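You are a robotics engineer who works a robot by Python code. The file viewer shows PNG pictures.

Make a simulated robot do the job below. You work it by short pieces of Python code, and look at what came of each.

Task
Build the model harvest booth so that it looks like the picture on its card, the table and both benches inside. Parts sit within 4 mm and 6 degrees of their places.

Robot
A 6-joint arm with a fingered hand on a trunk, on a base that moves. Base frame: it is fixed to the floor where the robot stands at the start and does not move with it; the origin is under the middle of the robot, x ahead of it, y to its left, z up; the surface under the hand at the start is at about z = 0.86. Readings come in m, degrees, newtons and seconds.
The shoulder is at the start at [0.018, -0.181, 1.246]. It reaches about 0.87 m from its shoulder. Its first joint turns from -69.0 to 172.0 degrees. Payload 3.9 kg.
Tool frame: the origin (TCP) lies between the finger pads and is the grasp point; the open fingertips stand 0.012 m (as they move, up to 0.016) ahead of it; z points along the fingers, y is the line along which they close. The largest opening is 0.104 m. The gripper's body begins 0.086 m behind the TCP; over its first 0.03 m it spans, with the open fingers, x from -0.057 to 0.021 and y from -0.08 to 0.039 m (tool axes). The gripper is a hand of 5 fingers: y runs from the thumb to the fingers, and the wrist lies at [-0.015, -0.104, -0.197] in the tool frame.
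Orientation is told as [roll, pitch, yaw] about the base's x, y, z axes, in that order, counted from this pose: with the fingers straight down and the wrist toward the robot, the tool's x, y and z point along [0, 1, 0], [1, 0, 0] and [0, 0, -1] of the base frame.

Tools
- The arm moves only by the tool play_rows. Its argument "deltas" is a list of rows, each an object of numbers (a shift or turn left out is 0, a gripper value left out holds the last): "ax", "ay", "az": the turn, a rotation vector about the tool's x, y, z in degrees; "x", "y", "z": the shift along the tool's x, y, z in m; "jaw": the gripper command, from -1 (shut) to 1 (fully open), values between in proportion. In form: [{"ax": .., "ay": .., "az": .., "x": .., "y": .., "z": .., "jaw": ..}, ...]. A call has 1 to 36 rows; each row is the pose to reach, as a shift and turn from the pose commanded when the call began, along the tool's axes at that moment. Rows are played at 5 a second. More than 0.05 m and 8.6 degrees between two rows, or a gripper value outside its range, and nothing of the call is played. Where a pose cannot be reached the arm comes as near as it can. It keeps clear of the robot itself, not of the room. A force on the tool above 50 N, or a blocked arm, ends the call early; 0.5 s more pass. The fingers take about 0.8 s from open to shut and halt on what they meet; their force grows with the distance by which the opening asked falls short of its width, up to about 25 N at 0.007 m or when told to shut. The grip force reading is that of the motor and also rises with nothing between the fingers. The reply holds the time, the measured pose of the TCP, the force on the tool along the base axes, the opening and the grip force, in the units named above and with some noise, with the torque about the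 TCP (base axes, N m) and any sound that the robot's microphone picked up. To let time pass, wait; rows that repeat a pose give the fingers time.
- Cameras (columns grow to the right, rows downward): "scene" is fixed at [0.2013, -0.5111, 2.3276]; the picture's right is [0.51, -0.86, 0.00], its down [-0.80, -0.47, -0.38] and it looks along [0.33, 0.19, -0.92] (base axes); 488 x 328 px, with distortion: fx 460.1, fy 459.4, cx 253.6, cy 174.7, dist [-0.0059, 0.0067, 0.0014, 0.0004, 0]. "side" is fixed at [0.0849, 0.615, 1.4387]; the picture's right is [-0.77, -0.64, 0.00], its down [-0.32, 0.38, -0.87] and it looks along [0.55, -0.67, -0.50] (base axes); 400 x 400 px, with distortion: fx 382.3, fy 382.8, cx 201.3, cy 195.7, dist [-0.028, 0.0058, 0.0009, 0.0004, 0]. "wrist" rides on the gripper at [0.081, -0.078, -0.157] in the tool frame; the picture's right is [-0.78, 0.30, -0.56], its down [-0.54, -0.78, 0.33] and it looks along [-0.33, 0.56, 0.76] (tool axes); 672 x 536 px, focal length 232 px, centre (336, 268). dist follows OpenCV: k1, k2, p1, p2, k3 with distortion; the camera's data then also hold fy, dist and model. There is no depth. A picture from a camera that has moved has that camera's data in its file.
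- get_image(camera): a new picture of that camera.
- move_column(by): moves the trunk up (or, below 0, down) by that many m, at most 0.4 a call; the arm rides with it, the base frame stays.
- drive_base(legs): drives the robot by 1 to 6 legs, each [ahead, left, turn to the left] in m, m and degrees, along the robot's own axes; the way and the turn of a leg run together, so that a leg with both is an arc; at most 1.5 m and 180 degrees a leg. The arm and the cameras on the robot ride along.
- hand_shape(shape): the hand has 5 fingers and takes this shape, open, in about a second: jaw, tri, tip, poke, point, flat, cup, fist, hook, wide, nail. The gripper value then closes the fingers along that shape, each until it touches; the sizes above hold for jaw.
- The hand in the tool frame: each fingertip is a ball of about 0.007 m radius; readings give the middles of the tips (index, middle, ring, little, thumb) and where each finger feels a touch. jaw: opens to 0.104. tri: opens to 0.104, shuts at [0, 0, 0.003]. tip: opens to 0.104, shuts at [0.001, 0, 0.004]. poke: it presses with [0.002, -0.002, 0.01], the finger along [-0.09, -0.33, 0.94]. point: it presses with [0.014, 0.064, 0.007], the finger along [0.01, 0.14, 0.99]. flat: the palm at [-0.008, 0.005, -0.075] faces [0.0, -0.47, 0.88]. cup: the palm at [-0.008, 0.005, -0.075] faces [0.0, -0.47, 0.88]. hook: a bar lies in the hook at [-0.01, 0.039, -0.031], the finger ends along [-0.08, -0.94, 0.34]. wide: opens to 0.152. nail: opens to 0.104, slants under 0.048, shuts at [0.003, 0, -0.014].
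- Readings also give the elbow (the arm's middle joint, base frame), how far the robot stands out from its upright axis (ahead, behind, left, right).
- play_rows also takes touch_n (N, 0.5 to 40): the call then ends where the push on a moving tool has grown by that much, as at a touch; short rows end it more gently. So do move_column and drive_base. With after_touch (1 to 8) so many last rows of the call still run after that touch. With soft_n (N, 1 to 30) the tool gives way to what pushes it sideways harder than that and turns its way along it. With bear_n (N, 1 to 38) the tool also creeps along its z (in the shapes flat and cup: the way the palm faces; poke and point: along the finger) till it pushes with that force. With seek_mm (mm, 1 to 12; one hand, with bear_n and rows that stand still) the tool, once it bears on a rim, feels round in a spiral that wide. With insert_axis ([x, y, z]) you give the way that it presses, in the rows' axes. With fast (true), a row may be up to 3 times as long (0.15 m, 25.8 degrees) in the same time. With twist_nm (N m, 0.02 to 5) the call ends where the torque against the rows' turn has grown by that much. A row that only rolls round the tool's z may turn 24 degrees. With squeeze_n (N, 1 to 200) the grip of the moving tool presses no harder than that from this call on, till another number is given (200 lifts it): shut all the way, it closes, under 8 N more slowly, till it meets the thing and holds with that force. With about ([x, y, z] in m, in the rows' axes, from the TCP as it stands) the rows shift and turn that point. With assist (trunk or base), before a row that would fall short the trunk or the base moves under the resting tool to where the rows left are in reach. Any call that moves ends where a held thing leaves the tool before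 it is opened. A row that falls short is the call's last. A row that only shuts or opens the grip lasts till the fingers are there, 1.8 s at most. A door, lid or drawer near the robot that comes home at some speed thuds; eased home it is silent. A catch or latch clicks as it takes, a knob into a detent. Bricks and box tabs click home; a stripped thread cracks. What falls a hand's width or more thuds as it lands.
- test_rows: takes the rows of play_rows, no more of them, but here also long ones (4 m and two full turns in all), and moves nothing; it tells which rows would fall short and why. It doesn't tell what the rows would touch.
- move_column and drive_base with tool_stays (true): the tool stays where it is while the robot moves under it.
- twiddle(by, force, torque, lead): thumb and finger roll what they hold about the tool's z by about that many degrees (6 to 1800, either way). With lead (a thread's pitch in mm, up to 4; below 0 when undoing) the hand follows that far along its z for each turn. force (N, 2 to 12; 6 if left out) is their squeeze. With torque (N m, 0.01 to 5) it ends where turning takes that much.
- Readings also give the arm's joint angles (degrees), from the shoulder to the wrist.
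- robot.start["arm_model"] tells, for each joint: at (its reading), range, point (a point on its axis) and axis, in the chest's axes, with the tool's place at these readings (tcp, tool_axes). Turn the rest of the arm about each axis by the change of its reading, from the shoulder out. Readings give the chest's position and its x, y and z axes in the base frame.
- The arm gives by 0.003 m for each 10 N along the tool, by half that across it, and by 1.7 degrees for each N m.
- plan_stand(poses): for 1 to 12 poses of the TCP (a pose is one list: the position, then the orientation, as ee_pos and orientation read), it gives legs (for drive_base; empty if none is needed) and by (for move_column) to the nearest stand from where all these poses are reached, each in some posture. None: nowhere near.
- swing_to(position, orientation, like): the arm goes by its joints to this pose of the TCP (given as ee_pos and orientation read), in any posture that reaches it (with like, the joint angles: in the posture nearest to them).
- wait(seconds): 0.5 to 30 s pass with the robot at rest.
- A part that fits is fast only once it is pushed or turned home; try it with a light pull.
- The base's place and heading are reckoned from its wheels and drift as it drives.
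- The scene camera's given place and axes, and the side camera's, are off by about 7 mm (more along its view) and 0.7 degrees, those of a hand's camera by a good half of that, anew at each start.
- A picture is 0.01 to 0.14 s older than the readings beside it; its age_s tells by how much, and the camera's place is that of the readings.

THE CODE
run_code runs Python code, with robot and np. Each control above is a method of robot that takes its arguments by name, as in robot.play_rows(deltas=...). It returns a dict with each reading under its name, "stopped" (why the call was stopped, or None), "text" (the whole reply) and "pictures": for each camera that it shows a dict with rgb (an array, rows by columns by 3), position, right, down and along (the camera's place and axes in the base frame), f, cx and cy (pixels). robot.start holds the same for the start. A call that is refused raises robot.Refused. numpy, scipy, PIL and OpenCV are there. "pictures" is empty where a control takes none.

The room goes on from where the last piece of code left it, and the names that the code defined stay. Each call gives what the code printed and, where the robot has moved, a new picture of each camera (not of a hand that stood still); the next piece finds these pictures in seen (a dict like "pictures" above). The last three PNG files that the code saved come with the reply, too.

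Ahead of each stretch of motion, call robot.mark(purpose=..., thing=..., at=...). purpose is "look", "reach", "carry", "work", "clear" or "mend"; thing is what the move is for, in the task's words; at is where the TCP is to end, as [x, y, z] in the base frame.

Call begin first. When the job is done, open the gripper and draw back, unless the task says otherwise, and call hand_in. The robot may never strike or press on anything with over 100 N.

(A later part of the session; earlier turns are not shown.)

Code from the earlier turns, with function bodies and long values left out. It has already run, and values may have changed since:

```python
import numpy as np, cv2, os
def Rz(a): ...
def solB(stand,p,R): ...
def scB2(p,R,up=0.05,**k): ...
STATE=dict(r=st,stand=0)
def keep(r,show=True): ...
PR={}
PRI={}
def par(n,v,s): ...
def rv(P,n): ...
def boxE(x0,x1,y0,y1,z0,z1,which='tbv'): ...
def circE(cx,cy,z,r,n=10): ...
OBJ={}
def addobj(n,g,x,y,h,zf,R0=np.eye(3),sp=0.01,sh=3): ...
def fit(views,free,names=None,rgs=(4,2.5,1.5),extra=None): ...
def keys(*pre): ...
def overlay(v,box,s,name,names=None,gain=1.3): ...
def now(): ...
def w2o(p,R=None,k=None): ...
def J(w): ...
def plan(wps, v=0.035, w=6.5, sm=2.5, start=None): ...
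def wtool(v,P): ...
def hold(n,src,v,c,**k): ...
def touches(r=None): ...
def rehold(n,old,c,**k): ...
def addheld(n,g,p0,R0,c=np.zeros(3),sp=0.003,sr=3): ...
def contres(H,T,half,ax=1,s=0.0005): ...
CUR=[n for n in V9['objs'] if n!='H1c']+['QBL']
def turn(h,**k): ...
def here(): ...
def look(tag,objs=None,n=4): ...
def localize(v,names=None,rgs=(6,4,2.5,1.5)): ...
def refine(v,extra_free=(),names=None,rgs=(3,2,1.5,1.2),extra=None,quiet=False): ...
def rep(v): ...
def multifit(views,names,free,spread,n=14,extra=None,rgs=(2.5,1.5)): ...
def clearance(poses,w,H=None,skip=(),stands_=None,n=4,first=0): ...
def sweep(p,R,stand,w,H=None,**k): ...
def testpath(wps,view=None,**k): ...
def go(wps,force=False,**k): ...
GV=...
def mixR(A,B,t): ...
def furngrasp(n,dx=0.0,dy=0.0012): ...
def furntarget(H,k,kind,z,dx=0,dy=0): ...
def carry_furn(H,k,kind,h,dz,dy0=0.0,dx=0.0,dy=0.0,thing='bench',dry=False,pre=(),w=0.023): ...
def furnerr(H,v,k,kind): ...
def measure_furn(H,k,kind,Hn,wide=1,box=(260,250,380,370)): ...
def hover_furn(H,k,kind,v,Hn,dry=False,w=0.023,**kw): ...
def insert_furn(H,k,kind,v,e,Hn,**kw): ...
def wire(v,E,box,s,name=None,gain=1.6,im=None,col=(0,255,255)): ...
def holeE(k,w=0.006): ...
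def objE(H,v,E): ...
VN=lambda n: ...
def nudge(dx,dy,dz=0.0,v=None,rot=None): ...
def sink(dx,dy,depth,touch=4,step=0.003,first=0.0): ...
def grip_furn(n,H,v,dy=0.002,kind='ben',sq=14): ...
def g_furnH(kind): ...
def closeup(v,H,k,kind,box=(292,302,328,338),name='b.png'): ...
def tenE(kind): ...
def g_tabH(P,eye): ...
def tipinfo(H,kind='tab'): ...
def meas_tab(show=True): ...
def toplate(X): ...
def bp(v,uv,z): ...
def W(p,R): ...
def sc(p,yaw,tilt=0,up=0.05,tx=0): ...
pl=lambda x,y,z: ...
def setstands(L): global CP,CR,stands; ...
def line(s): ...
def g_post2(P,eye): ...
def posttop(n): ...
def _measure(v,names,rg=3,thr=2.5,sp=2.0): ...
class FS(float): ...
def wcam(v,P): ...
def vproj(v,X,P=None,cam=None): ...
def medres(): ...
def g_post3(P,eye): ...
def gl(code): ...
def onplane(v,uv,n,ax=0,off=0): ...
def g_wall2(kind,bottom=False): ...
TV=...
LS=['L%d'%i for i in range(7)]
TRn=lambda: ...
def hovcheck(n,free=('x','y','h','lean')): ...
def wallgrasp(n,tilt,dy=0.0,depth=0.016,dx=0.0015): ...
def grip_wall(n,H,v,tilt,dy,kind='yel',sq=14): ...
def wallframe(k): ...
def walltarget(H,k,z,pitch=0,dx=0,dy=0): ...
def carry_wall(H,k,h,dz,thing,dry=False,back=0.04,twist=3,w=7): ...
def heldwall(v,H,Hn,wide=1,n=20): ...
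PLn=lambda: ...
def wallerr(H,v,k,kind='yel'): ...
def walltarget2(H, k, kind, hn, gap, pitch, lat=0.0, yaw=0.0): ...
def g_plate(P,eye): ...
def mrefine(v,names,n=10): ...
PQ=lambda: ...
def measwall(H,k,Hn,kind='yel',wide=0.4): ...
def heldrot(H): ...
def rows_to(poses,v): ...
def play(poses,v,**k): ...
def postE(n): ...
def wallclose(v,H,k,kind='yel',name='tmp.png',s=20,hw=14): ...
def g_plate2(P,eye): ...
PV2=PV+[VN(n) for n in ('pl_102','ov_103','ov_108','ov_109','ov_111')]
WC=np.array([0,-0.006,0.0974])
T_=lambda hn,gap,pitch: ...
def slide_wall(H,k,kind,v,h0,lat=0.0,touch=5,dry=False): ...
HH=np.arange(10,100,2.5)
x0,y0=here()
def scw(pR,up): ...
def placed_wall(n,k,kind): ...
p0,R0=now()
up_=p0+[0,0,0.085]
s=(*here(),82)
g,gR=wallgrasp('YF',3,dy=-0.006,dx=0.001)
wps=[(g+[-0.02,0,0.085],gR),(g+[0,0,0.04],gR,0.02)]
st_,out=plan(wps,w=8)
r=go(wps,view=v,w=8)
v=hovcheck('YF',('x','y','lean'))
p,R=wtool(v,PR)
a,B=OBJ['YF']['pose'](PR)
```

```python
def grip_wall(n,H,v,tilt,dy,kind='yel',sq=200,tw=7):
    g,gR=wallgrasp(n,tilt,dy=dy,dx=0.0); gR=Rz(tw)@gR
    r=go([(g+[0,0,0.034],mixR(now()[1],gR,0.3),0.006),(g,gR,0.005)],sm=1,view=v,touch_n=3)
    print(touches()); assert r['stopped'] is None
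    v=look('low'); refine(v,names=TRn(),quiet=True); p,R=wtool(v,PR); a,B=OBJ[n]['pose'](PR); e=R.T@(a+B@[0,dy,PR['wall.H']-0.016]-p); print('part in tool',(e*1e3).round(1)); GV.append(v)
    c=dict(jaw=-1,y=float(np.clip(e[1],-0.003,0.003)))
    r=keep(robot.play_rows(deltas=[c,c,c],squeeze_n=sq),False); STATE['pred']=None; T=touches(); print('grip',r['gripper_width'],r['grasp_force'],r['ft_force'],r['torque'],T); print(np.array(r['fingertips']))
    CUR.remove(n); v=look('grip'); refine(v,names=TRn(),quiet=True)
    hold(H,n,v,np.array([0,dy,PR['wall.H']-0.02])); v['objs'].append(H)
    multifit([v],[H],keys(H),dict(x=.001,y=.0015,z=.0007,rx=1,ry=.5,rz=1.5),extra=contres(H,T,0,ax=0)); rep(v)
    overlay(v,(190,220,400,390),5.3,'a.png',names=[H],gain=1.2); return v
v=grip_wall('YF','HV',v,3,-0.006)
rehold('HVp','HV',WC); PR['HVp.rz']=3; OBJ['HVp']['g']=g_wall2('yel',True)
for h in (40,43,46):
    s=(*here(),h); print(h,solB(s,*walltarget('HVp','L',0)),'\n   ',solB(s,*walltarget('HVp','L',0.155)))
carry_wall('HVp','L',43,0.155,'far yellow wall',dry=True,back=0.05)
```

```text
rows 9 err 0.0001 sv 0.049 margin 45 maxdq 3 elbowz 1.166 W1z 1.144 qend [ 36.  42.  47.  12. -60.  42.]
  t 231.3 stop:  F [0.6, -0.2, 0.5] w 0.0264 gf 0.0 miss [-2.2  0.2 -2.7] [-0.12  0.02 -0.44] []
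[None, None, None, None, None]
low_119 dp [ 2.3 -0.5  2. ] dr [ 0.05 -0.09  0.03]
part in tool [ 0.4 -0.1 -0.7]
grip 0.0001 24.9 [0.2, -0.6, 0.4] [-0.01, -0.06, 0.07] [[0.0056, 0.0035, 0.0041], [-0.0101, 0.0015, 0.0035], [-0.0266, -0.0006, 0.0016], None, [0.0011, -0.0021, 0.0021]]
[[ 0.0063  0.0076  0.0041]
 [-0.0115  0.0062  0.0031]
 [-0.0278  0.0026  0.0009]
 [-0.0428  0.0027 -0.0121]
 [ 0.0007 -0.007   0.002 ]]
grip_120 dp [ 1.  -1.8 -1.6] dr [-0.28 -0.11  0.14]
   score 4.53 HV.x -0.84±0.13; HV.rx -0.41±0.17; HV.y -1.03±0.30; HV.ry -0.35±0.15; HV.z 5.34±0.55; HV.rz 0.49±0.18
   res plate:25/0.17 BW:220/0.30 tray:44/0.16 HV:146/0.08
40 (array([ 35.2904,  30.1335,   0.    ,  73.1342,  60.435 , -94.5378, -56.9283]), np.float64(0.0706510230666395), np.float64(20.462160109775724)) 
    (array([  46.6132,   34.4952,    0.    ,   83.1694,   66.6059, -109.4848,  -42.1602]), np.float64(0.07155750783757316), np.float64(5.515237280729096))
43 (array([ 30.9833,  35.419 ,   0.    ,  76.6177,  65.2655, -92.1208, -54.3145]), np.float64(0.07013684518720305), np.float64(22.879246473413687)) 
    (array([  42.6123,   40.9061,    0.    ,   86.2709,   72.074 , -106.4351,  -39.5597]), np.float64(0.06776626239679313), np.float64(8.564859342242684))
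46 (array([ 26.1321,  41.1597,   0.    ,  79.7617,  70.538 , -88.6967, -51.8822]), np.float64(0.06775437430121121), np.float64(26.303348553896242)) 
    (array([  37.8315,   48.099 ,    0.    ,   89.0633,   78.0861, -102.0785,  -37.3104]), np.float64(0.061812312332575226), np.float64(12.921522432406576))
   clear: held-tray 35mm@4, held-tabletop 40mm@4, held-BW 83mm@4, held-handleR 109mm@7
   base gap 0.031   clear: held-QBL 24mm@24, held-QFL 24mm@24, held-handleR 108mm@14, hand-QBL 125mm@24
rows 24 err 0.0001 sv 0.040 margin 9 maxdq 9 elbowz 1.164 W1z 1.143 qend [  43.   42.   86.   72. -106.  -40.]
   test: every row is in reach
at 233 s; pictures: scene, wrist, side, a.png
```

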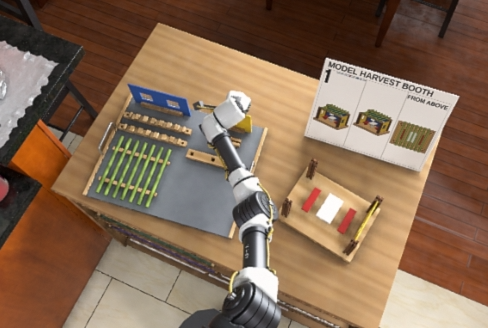

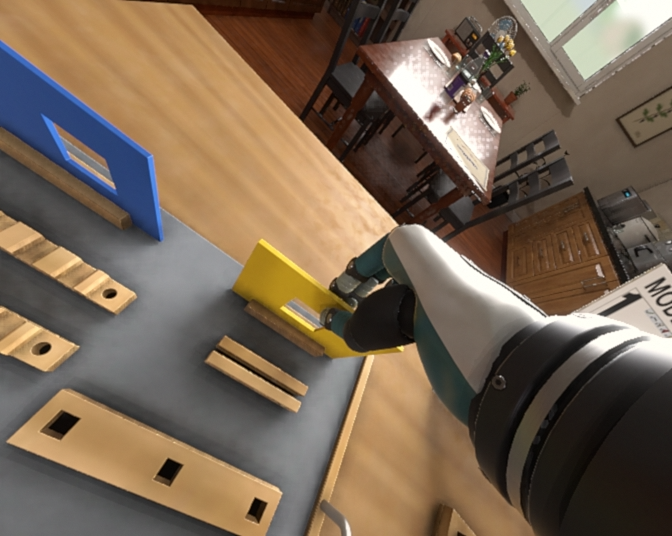

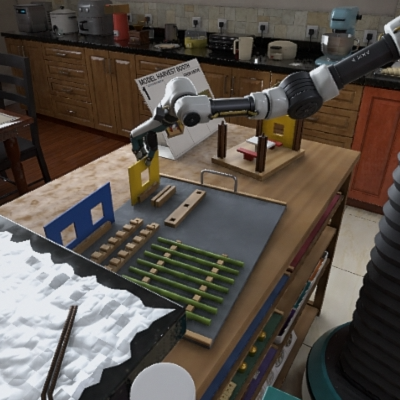

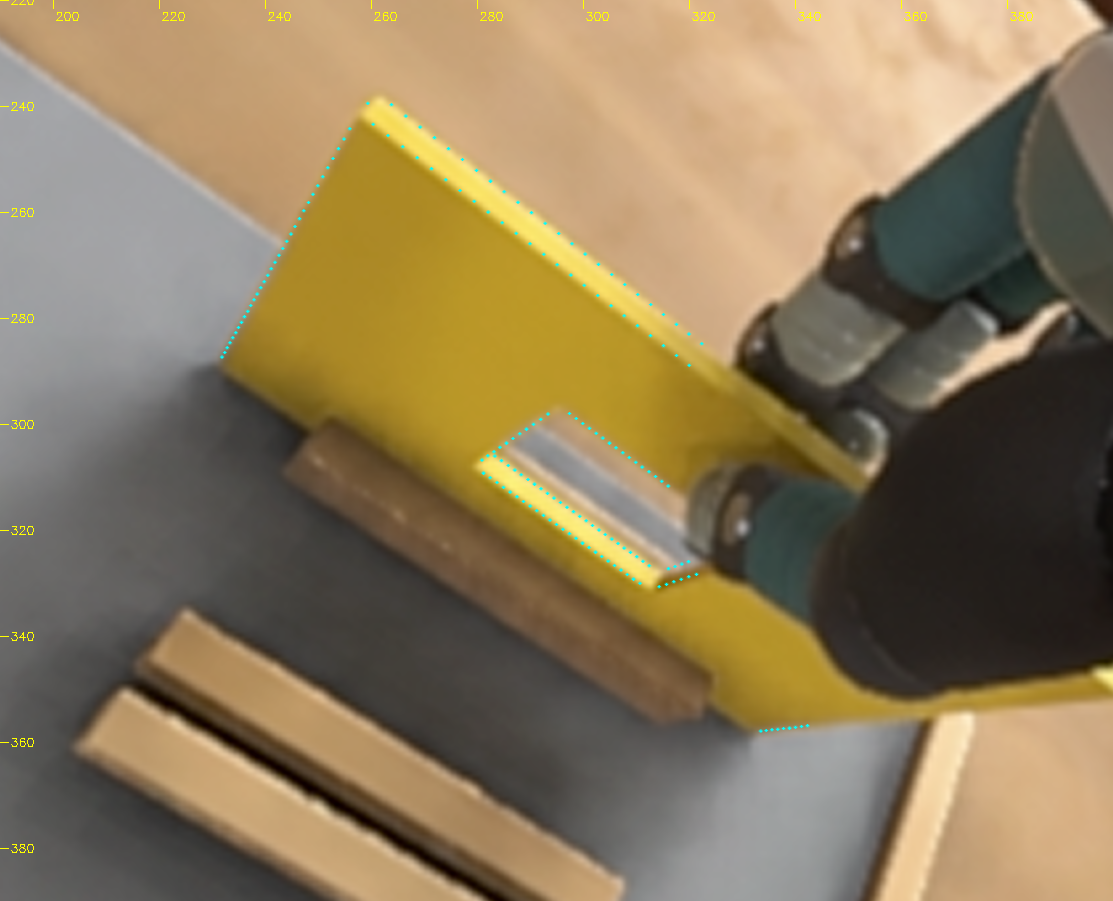

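```python
u=carry_wall('HVp','L',45,0.155,'far yellow wall',back=0.05,twist=2)
refine(u,names=['tray','BW','plate']+LS,quiet=True)
heldwall(u,'HVp','HV2',wide=1.5,n=30); overlay(u,(190,220,400,390),5.3,'b.png',names=['HV2'],gain=1.0)
p0,R0=now(); s=(*here(),45); b=sweep(p0,R0,s,0.004,'HV2'); print(solB(s,*walltarget('HV2','L',0)),solB(s,*walltarget('HV2','L',0.135))); assert b>0.015
turn(45)
v=look('pl',CUR+['HV2']); localize(v,PLn())
for a in 'xyz': PRI[v['nz']+'.r'+a]=(0,0.3)
mrefine(v,PQ(),n=4); heldwall(v,'HV2','HV3',wide=0.5,n=8); wallerr('HV3',v,'L'); overlay(v,(100,190,420,510),3.5,'a.png',gain=1.2)
```

```text
clear: held-tray 39mm@4, held-tabletop 44mm@4, held-BW 83mm@4, held-handleR 108mm@7
   base gap 0.031   clear: held-QBL 24mm@24, held-QFL 24mm@24, held-handleR 108mm@14, hand-QBL 125mm@24
rows 23 err 0.0001 sv 0.037 margin 11 maxdq 10 elbowz 1.164 W1z 1.143 qend [  40.   46.   87.   76. -104.  -39.]
   test: every row is in reach
rows 23 err 0.0001 sv 0.037 margin 11 maxdq 10 elbowz 1.164 W1z 1.143 qend [  40.   46.   87.   76. -104.  -39.]
  t 238.1 stop:  F [0.5, -0.8, -1.0] w 0.0001 gf 25.1 miss [-3.8 -1.4  1.6] [0.23 0.17 0.07] []
[[0.0062, 0.0034, 0.0041], [-0.0081, 0.0003, 0.0036], [-0.0268, -0.0031, 0.0], None, [-0.0002, -0.0026, 0.0024]]
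car_121 dp [0.9 1.4 1.1] dr [ 0.07 -0.07 -0.03]
   score 5.07 HV2.x 0.17±0.11; HV2.rx 5.50±0.10; HV2.y -0.73±0.20; HV2.ry 0.89±0.12; HV2.z -1.89±0.33; HV2.rz 1.25±0.11
   res tray:145/0.21 BW:178/0.26 HV2:225/0.15
   base gap 0.031   clear: held-QFL 27mm@24, held-QBL 29mm@24, held-handleR 112mm@13, hand-QBL 128mm@24
(array([ 25.4131,  41.8884,   0.    ,  78.4128,  76.258 , -85.1776, -56.1648]), np.float64(0.06679332761937967), np.float64(29.82243376173672)) (array([ 33.6573,  49.2186,   0.    ,  88.3398,  82.8901, -94.6605, -41.9807]), np.float64(0.06205038347377788), np.float64(20.33954291600351))
stopped: None | clock=240.2 ee_pos=[0.7263, -0.388, 1.1399] orient=[2.8, -0.1, 96.1] ft_for=[0.3, -0.9, -0.1] torque=[0.01, -0.01, -0.01] grippe=0.0001 grasp_=25.1 joint=[39.4, 46.3, 0.0, 89.3, 76.6, -103.8, -36.9] robot=[0.0937, -0.4467, 44.5]
    touch: [[0.0059, 0.003, 0.0044], [-0.01, 0.001, 0.0033], [-0.0265, -0.0027, 0.0005], -, [0.0005, -0.0029, 0.0029]]
st19.x -1.54±1.03; st19.y 12.88±1.02; st19.h 1.05±0.10; v_pl_122.z -1.49±0.12
   res plate:147/0.06 tray:225/0.31 QBL:36/0.26 QBR:5/0.34 QFL:48/0.21 QFR:93/0.16 QB1:104/0.15 QB2:158/0.37 QTB:140/0.12 QWR:82/0.25
pl_122 dp [-0.4 -0.3 -0.9] dr [0.18 0.06 0.04]
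   res plate:147/0.18 tray:225/0.38 QBL:36/0.22 QBR:5/0.52 QFL:48/0.21 QFR:93/0.14 QB1:104/0.17 QB2:158/0.35 QTB:140/0.10 QWR:82/0.25
   score 4.55 HV3.x -0.55±0.11; HV3.rx -0.33±0.10; HV3.y -0.45±0.21; HV3.ry 0.43±0.13; HV3.z 0.30±0.34; HV3.rz 0.10±0.10
   res plate:147/0.18 tray:225/0.38 QBL:36/0.22 QBR:5/0.52 QFL:48/0.21 QFR:93/0.14 QB1:104/0.17 QB2:158/0.35 QTB:140/0.10 QWR:82/0.25 HV3:224/0.12
near (lat,endgap,h) [-13.88  -2.45  40.07] far [-18.15   4.26  39.41] pitch,lean,yaw [ 0.33  5.25 -1.66]
at 240 s; pictures: scene, wrist, side, b.png, a.png
```

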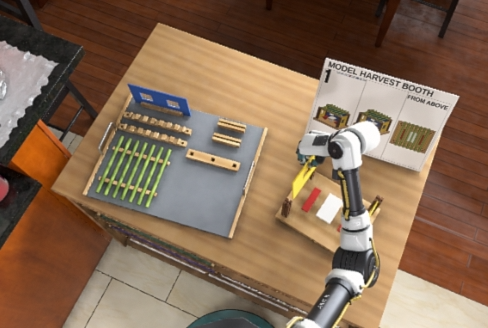

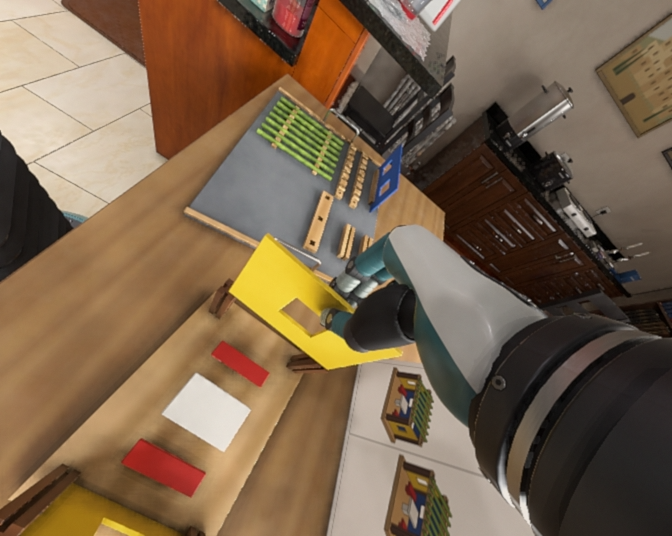

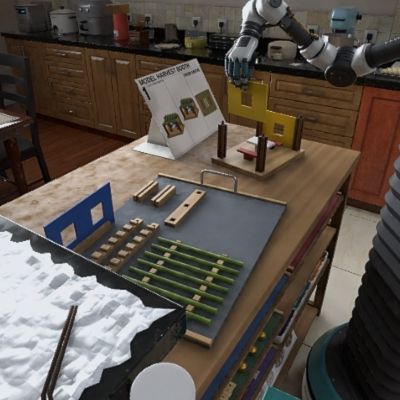

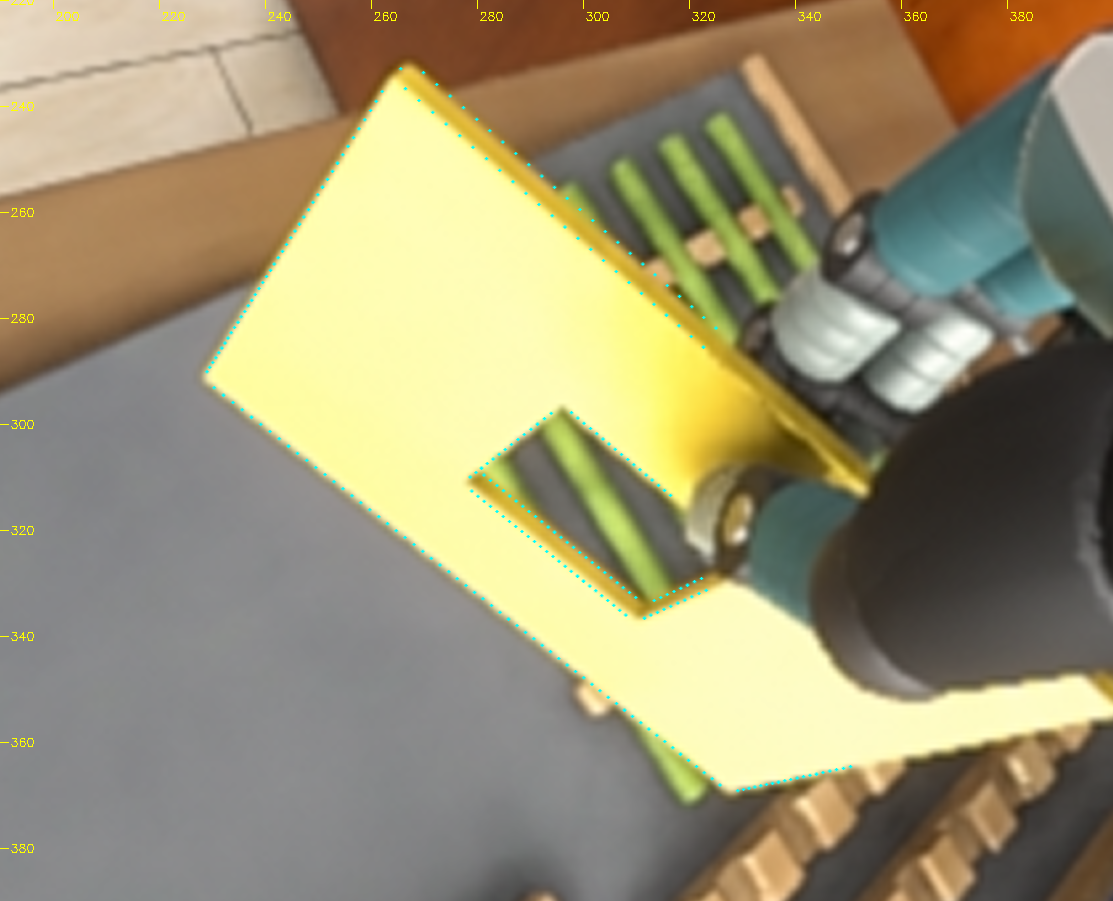

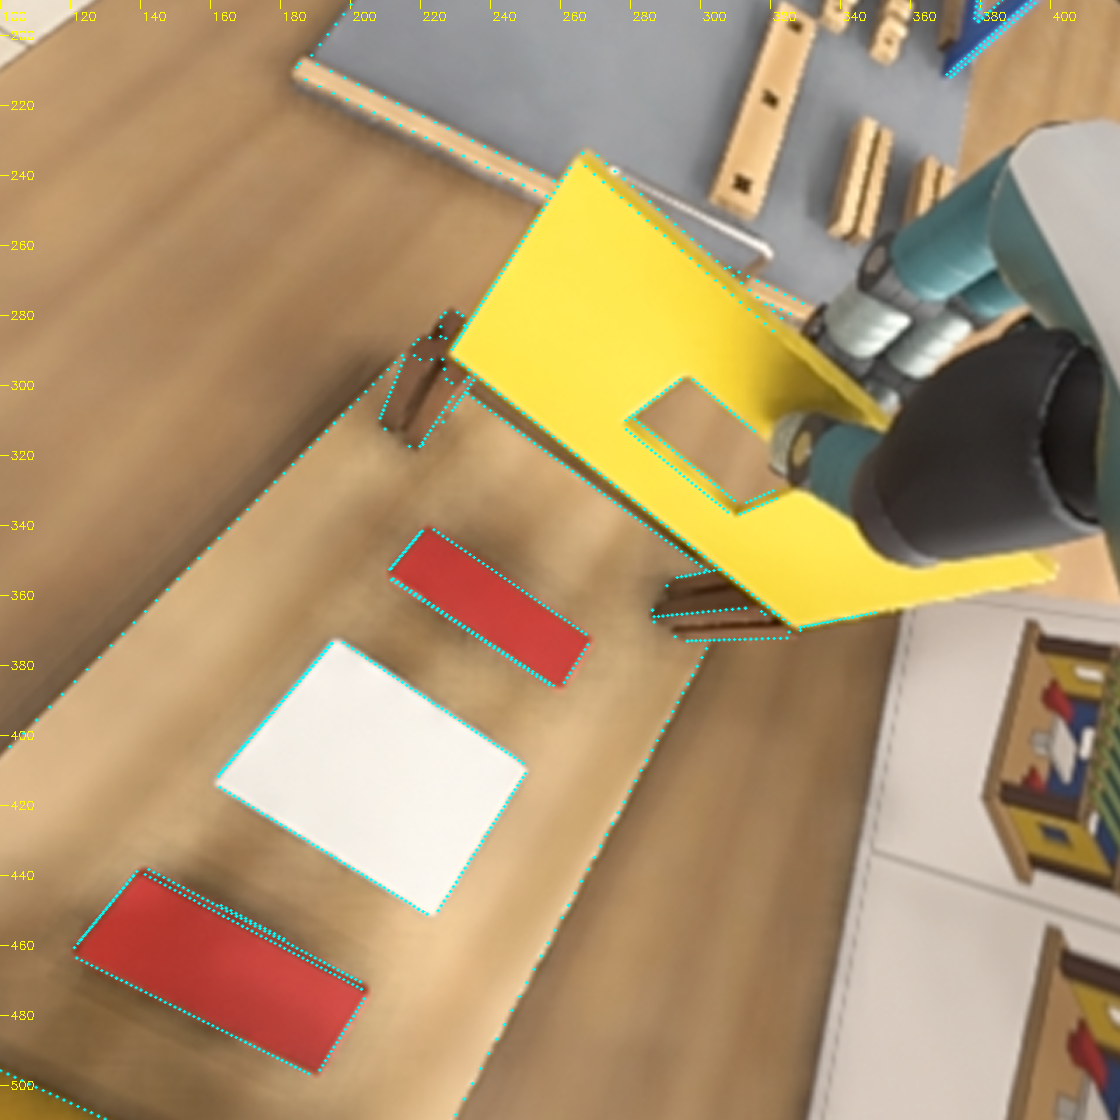

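```python
tp,tR=walltarget2('HV3','L','yel',0.0035,0.0012,-3.0)
go([(tp+[0,0,0.014],tR),(tp,tR,0.006)],v=0.012,w=2,sm=1.5,view=v)
v,o,rot=measwall('HV3','L','HV4',wide=0.6); wallclose(v,'HV4','L')
```

```text
rows 7 err 0.0000 sv 0.062 margin 13 maxdq 3 elbowz 1.179 W1z 1.324 qend [ 31.  50.  92.  81. -92. -43.]
  t 241.8 stop:  F [0.3, 0.5, -0.9] w 0.0001 gf 25.5 miss [ 0.5  2.6 -0.7] [-0.08  0.12  0.04] []
   score 4.41 HV4.x 0.01±0.11; HV4.rx -0.09±0.10; HV4.y -0.04±0.20; HV4.ry -0.06±0.13; HV4.z -0.05±0.34; HV4.rz 0.06±0.10
   res HV4:223/0.14
ov_123 dp [-0.5 -2.   0.6] dr [0.1  0.05 0.13]
   res HV4:223/0.14 QBL:70/0.18 QFL:67/0.20 QFR:1/0.33 QB1:122/0.27 QB2:179/0.34 QTB:178/0.15
ov_123 dp [-0.2 -1.7  0.2] dr [0.01 0.14 0.08]
near (lat,endgap,h) [0.81 1.02 3.32] far [ 0.95  0.9  10.39] pitch,lean,yaw [-2.78 -0.01  0.05]
[[0.0069, 0.0026, 0.0034], [-0.0093, 0.0007, 0.0035], [-0.0267, -0.0021, 0.0005], None, [-0.0001, -0.0028, 0.003]]
at 242 s; pictures: scene, wrist, side, tmp.png
```

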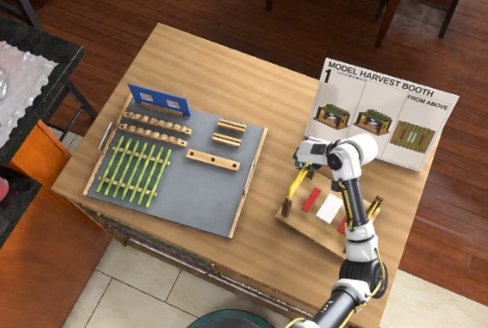

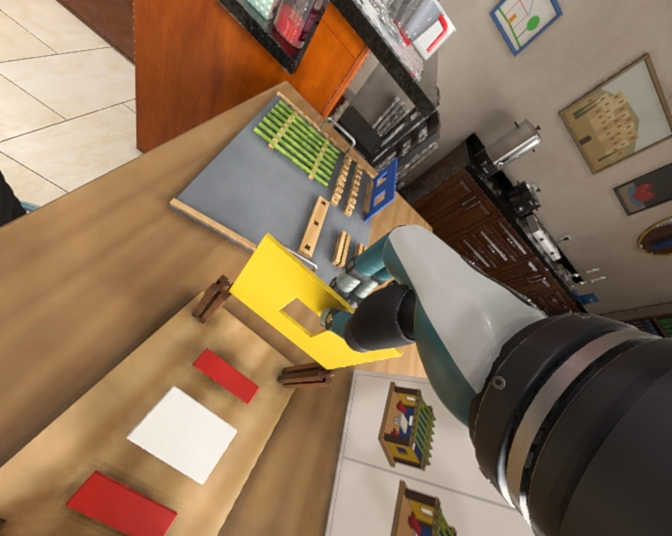

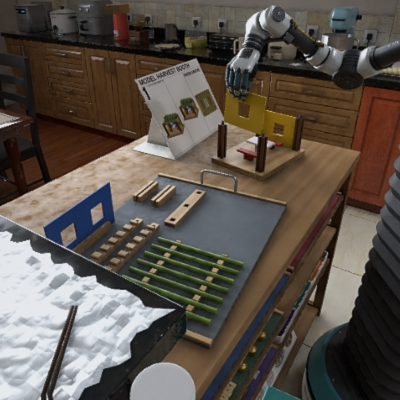

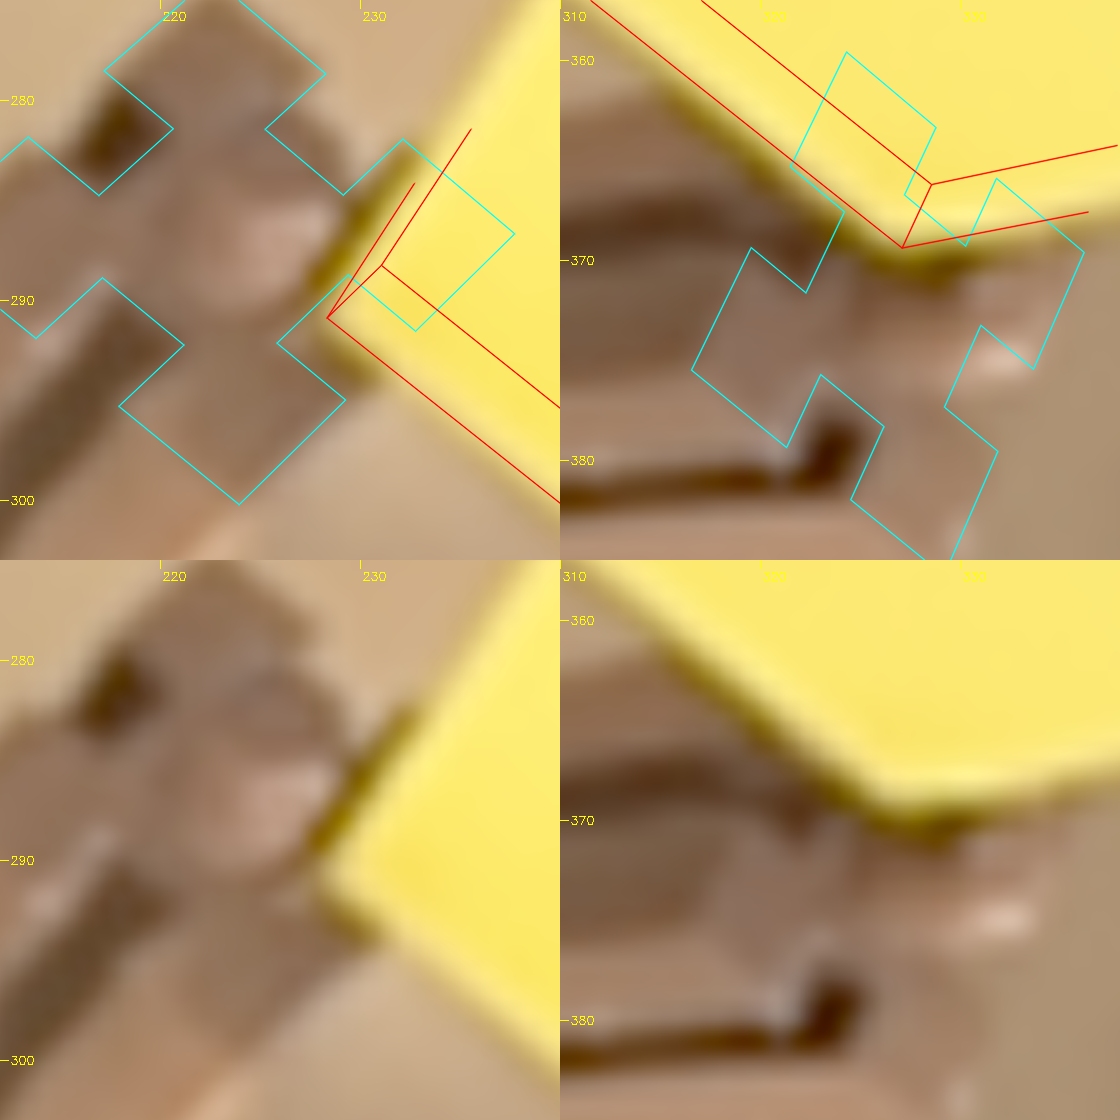

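```python
T_=lambda hn,gap,pitch: walltarget2('HV4','L','yel',hn,gap,pitch,lat=0.0002)
play([T_(0.0015,0.0013,-2.8),T_(-0.0015,0.0013,-2.8),T_(-0.0045,0.001,-2.6),T_(-0.0055,0.0008,-1.6),T_(-0.007,0.0009,-0.7),T_(-0.009,0.0009,0)],v,touch_n=3)
v,o,rot=measwall('HV4','L','HV5',wide=0.6); wallclose(v,'HV5','L')
```

```text
t 243.5  F [0.0, 0.3, -0.4] T [-0.05, -0.02, 0.0]
   score 4.42 HV5.x -0.02±0.11; HV5.rx 0.14±0.11; HV5.y -0.01±0.20; HV5.ry -0.05±0.13; HV5.z -0.07±0.34; HV5.rz 0.04±0.11
   res HV5:218/0.11
ov_124 dp [-0.1 -0.9  1.2] dr [0.12 0.09 0.2 ]
   res HV5:218/0.11 QBL:66/0.19 QFL:66/0.24 QFR:4/0.13 QB1:126/0.19 QB2:174/0.25 QTB:186/0.15
ov_124 dp [ 0.2 -0.6  0.7] dr [0.02 0.16 0.15]
near (lat,endgap,h) [-0.11  1.31 -9.23] far [-0.15  0.44 -8.31] pitch,lean,yaw [-0.37  0.23 -0.01]
[[0.0072, 0.0033, 0.0039], [-0.0097, -0.0002, 0.0029], [-0.0273, -0.0037, 0.0002], None, [0.0005, -0.0027, 0.0033]]
at 244 s; pictures: scene, wrist, side, tmp.png
```

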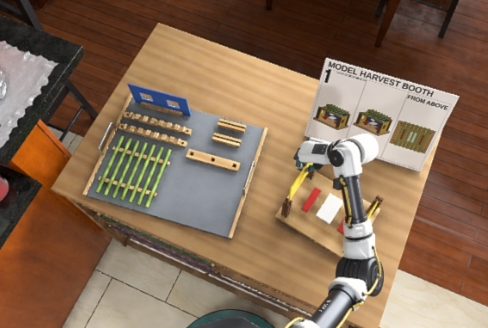

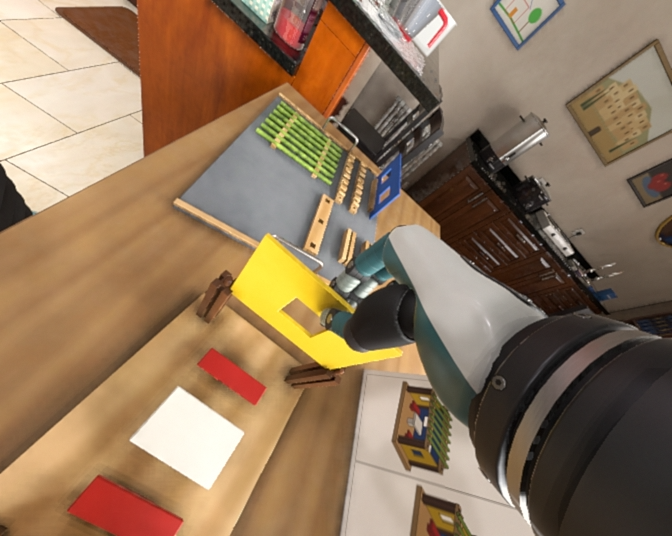

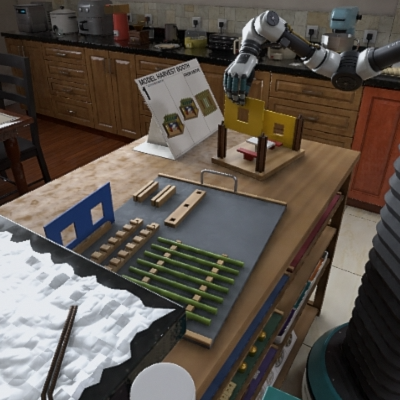

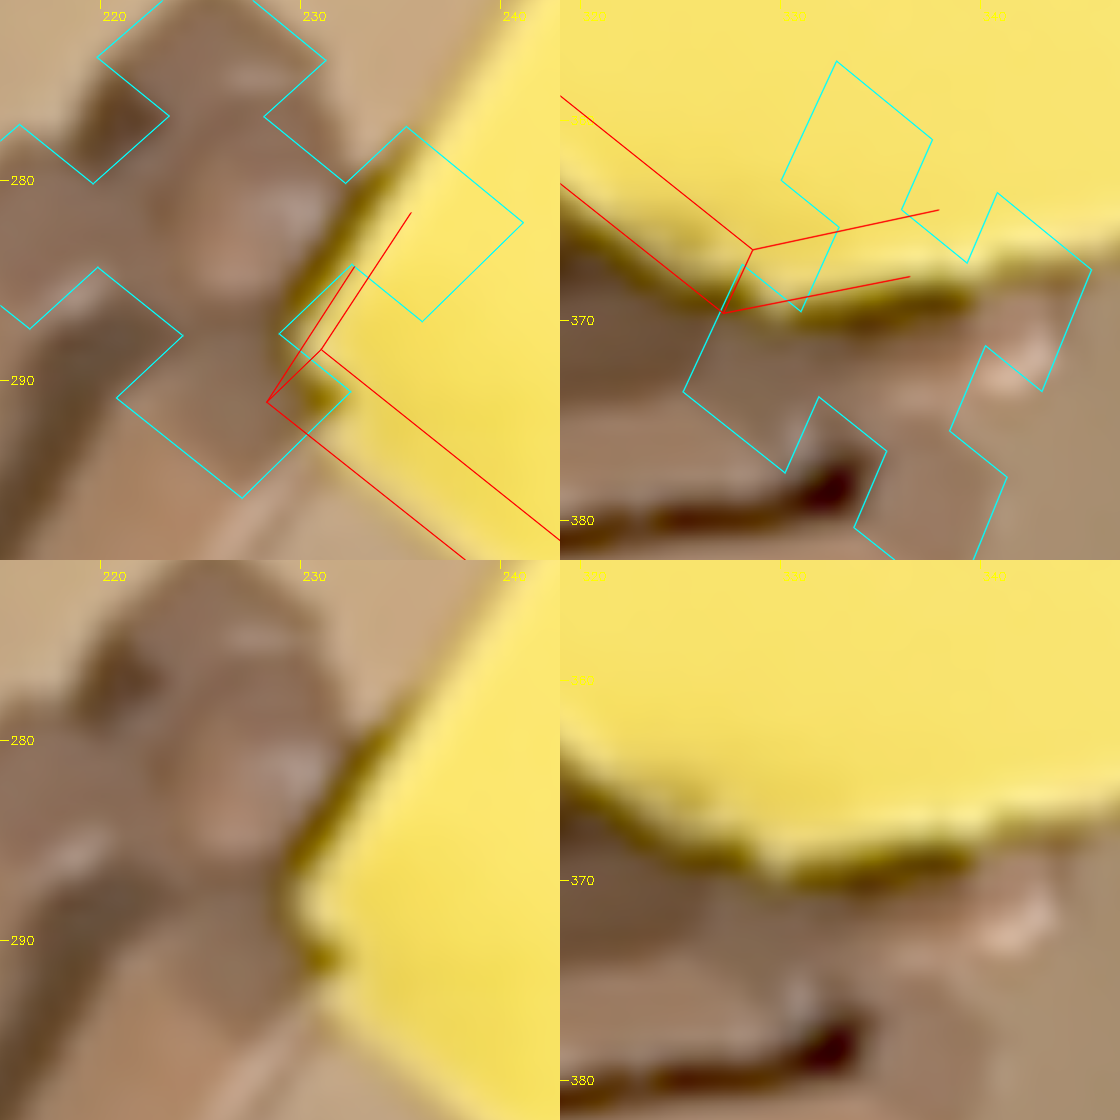

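```python
slide_wall('HV5','L','yel',v,-0.009)
v=look('seat',CUR+['HV5']); mrefine(v,PQ(),n=4); heldwall(v,'HV5','HV6',wide=0.5,n=6); wallerr('HV6',v,'L'); overlay(v,(120,190,460,530),3.2,'a.png',gain=1.2)
```

```text
clear: hand-QBL 16mm@0, hand-QFL 59mm@0, hand-QB1 67mm@0, hand-QTB 87mm@0
rows 23 err 0.0000 sv 0.064 margin 22 maxdq 2 elbowz 1.137 W1z 1.200 qend [ 26.  41.  77.  75. -86. -58.]
every row is in reach
  t 248.9 stopped in row 23: the force on the tool F [-0.7, -0.2, 0.2] T [-0.01, 0.04, -0.02]
seat_125 dp [-0.4 -0.3  0.2] dr [-0.07 -0.09  0.12]
   res QBL:73/0.24 QFL:98/0.17 QB1:152/0.21 QB2:23/0.84 QTB:265/0.20
   score 3.67 HV6.x -0.01±0.31; HV6.rx 0.69±0.22; HV6.y 0.47±0.33; HV6.ry -0.13±0.41; HV6.z 1.62±0.60; HV6.rz -0.20±0.32
   res QBL:73/0.24 QFL:98/0.17 QB1:152/0.21 QB2:23/0.84 QTB:265/0.20 HV6:129/0.12
near (lat,endgap,h) [   0.16    2.29 -120.82] far [   0.38   -0.54 -119.73] pitch,lean,yaw [-0.44  0.49  0.08]
at 249 s; pictures: scene, wrist, side, a.png
```

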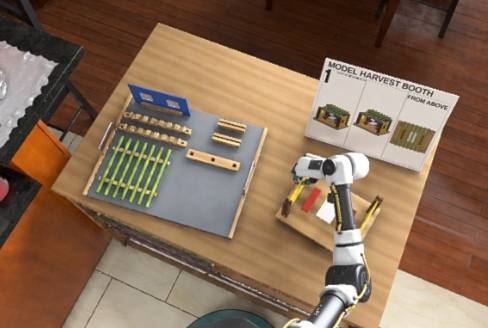

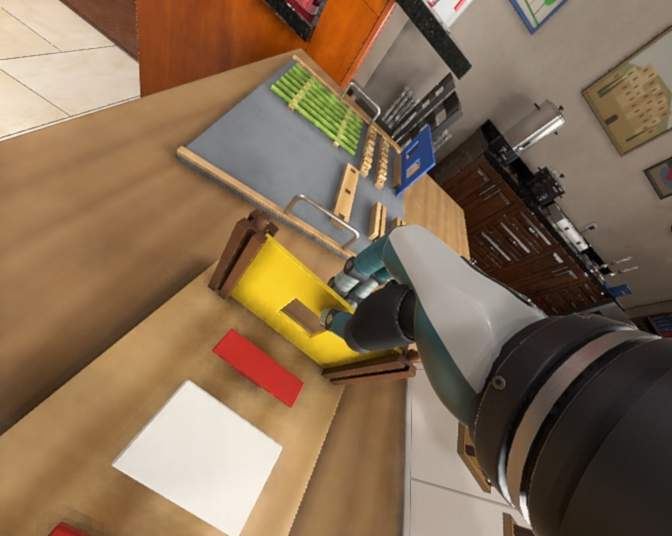

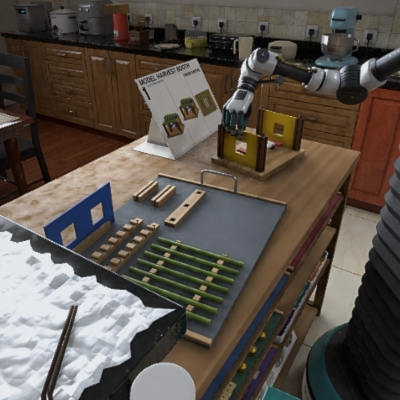

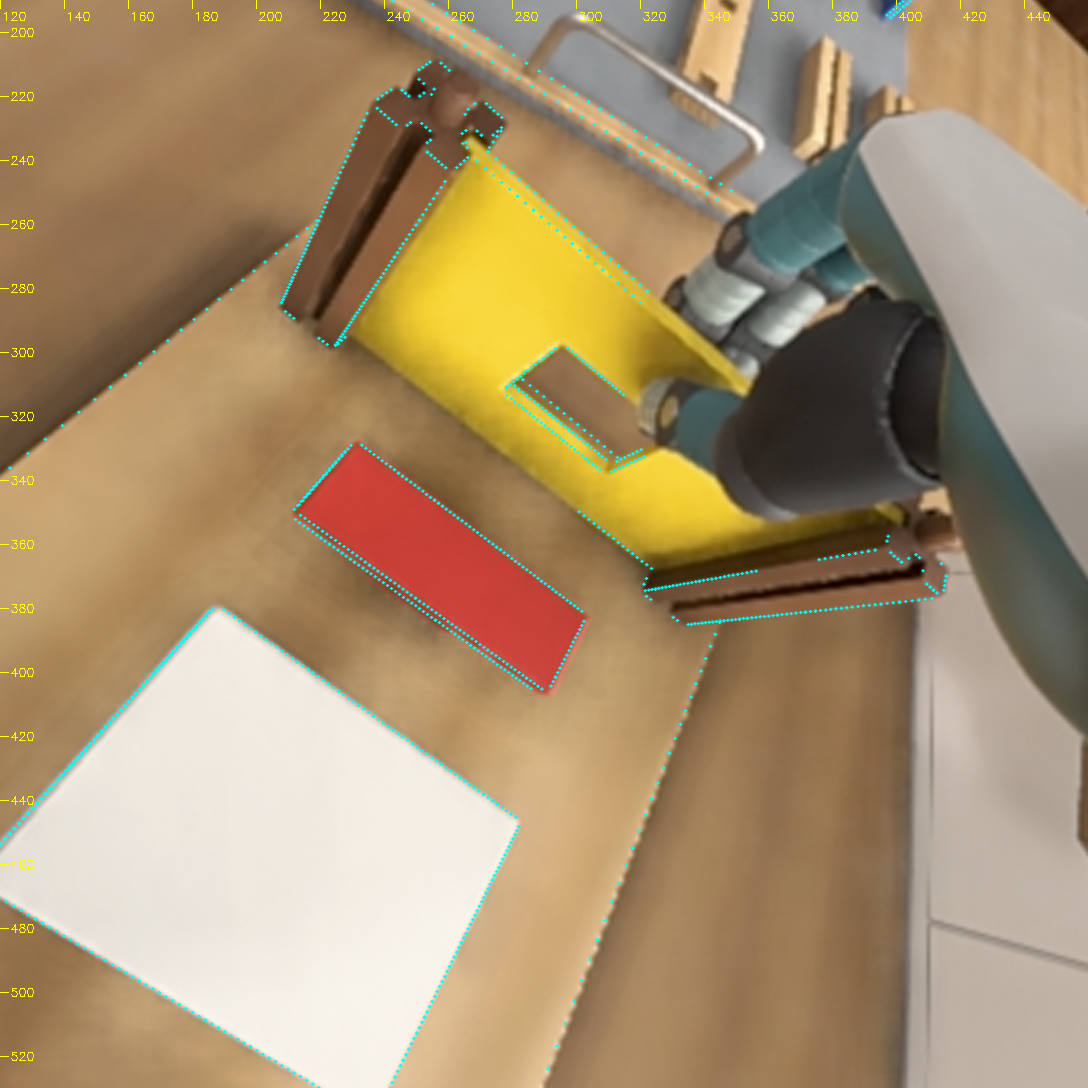

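```python
for k,a,b in (('L',0.254,0.005),('W',0.022,0.002),('t',0.012,0.003),('h',0.007,0.003),('n',0.015,0.002),('e',0.103,0.003),('hd',0.009,0.001),('hs',0.23,0.0005)): par('beam.'+k,a,b)
def g_beam(P,eye):
    l,w,t,h,n,e,r=P['beam.L']/2,P['beam.W']/2,P['beam.t'],P['beam.h'],P['beam.n']/2,P['beam.e'],P['beam.hd']/2; hs=P['beam.hs']/2
    B=[(-w,w,-l,l,0,t)]; E=[[(s*w,-l,0),(s*w,l,0)] for s in(-1,1)]
    for s in(-1,1):
        E+=[[(-w,s*l,t),(w,s*l,t)],[(-w,s*l,0),(w,s*l,0)]]+[[(x,s*e,t),(x,s*l,t)] for x in(-w,w)]+[[(x,s*l,0),(x,s*l,t)] for x in(-w,w)]+circE(0,s*hs,t,r)
    T=[(c*0.03+n,(c+1)*0.03-n) for c in range(-3,3)]+[(0.09+n,e),(-e,-0.09-n)]
    for a,b in T: B.append((-w,w,a,b,t,t+h)); E+=boxE(-w,w,a,b,t,t+h,'t')
    E+=[[(x,c*0.03-n+0.001,t),(x,c*0.03+n-0.001,t)] for c in range(-3,4) for x in(-w,w)]
    return E,B
x97=VN('preYN_97')
print(bp(x97,[(111.3,245.3),(145.3,217)],0.880).round(4)); x117=VN('preYF_117'); print(bp(x117,[(282.5,421),(287,459.3)],0.880).round(4))
c1=bp(x97,[(111.3,245.3),(145.3,217)],0.880)[:,:2]+0.115*np.array([-np.sin(np.radians(13.65)),np.cos(np.radians(13.65))])
addobj('MN',g_beam,*c1[0],13.65,lambda P:P['z.tray'],sp=0.003,sh=1); addobj('MF',g_beam,*c1[1],13.65,lambda P:P['z.tray'],sp=0.003,sh=1)
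BV=[VN(n) for n in ('preYN_97','hov_98','low_99','hov_118','low_119','preYF_117','hov_68','low_69','hov_78','low_79','car_101')]
for x in BV:
    x['objs']=list(dict.fromkeys(x['objs']+['MN','MF']))
    for a in 'xyz': PRI[x['nz']+'.r'+a]=(0,0.25); PRI[x['nz']+'.'+a]=(0,0.002)
    fit([x],keys(x['nz']),names=[n for n in x['objs'] if n[0] in 'LY' or n in('BW','tray','QFL','QBL','QB1','QTB')],rgs=(2.5,1.5,1.2))
overlay(x97,(0,90,180,280),6,'a.png',names=['MN','MF'],gain=1.0); overlay(x117,(260,350,400,490),8,'b.png',names=['MN','MF'],gain=1.0)
```

```text
[[0.6885 0.0736 0.88  ]
 [0.737  0.0849 0.88  ]]
[[0.6884 0.0715 0.88  ]
 [0.7368 0.0834 0.88  ]]
at 249 s; pictures: a.png, b.png
```

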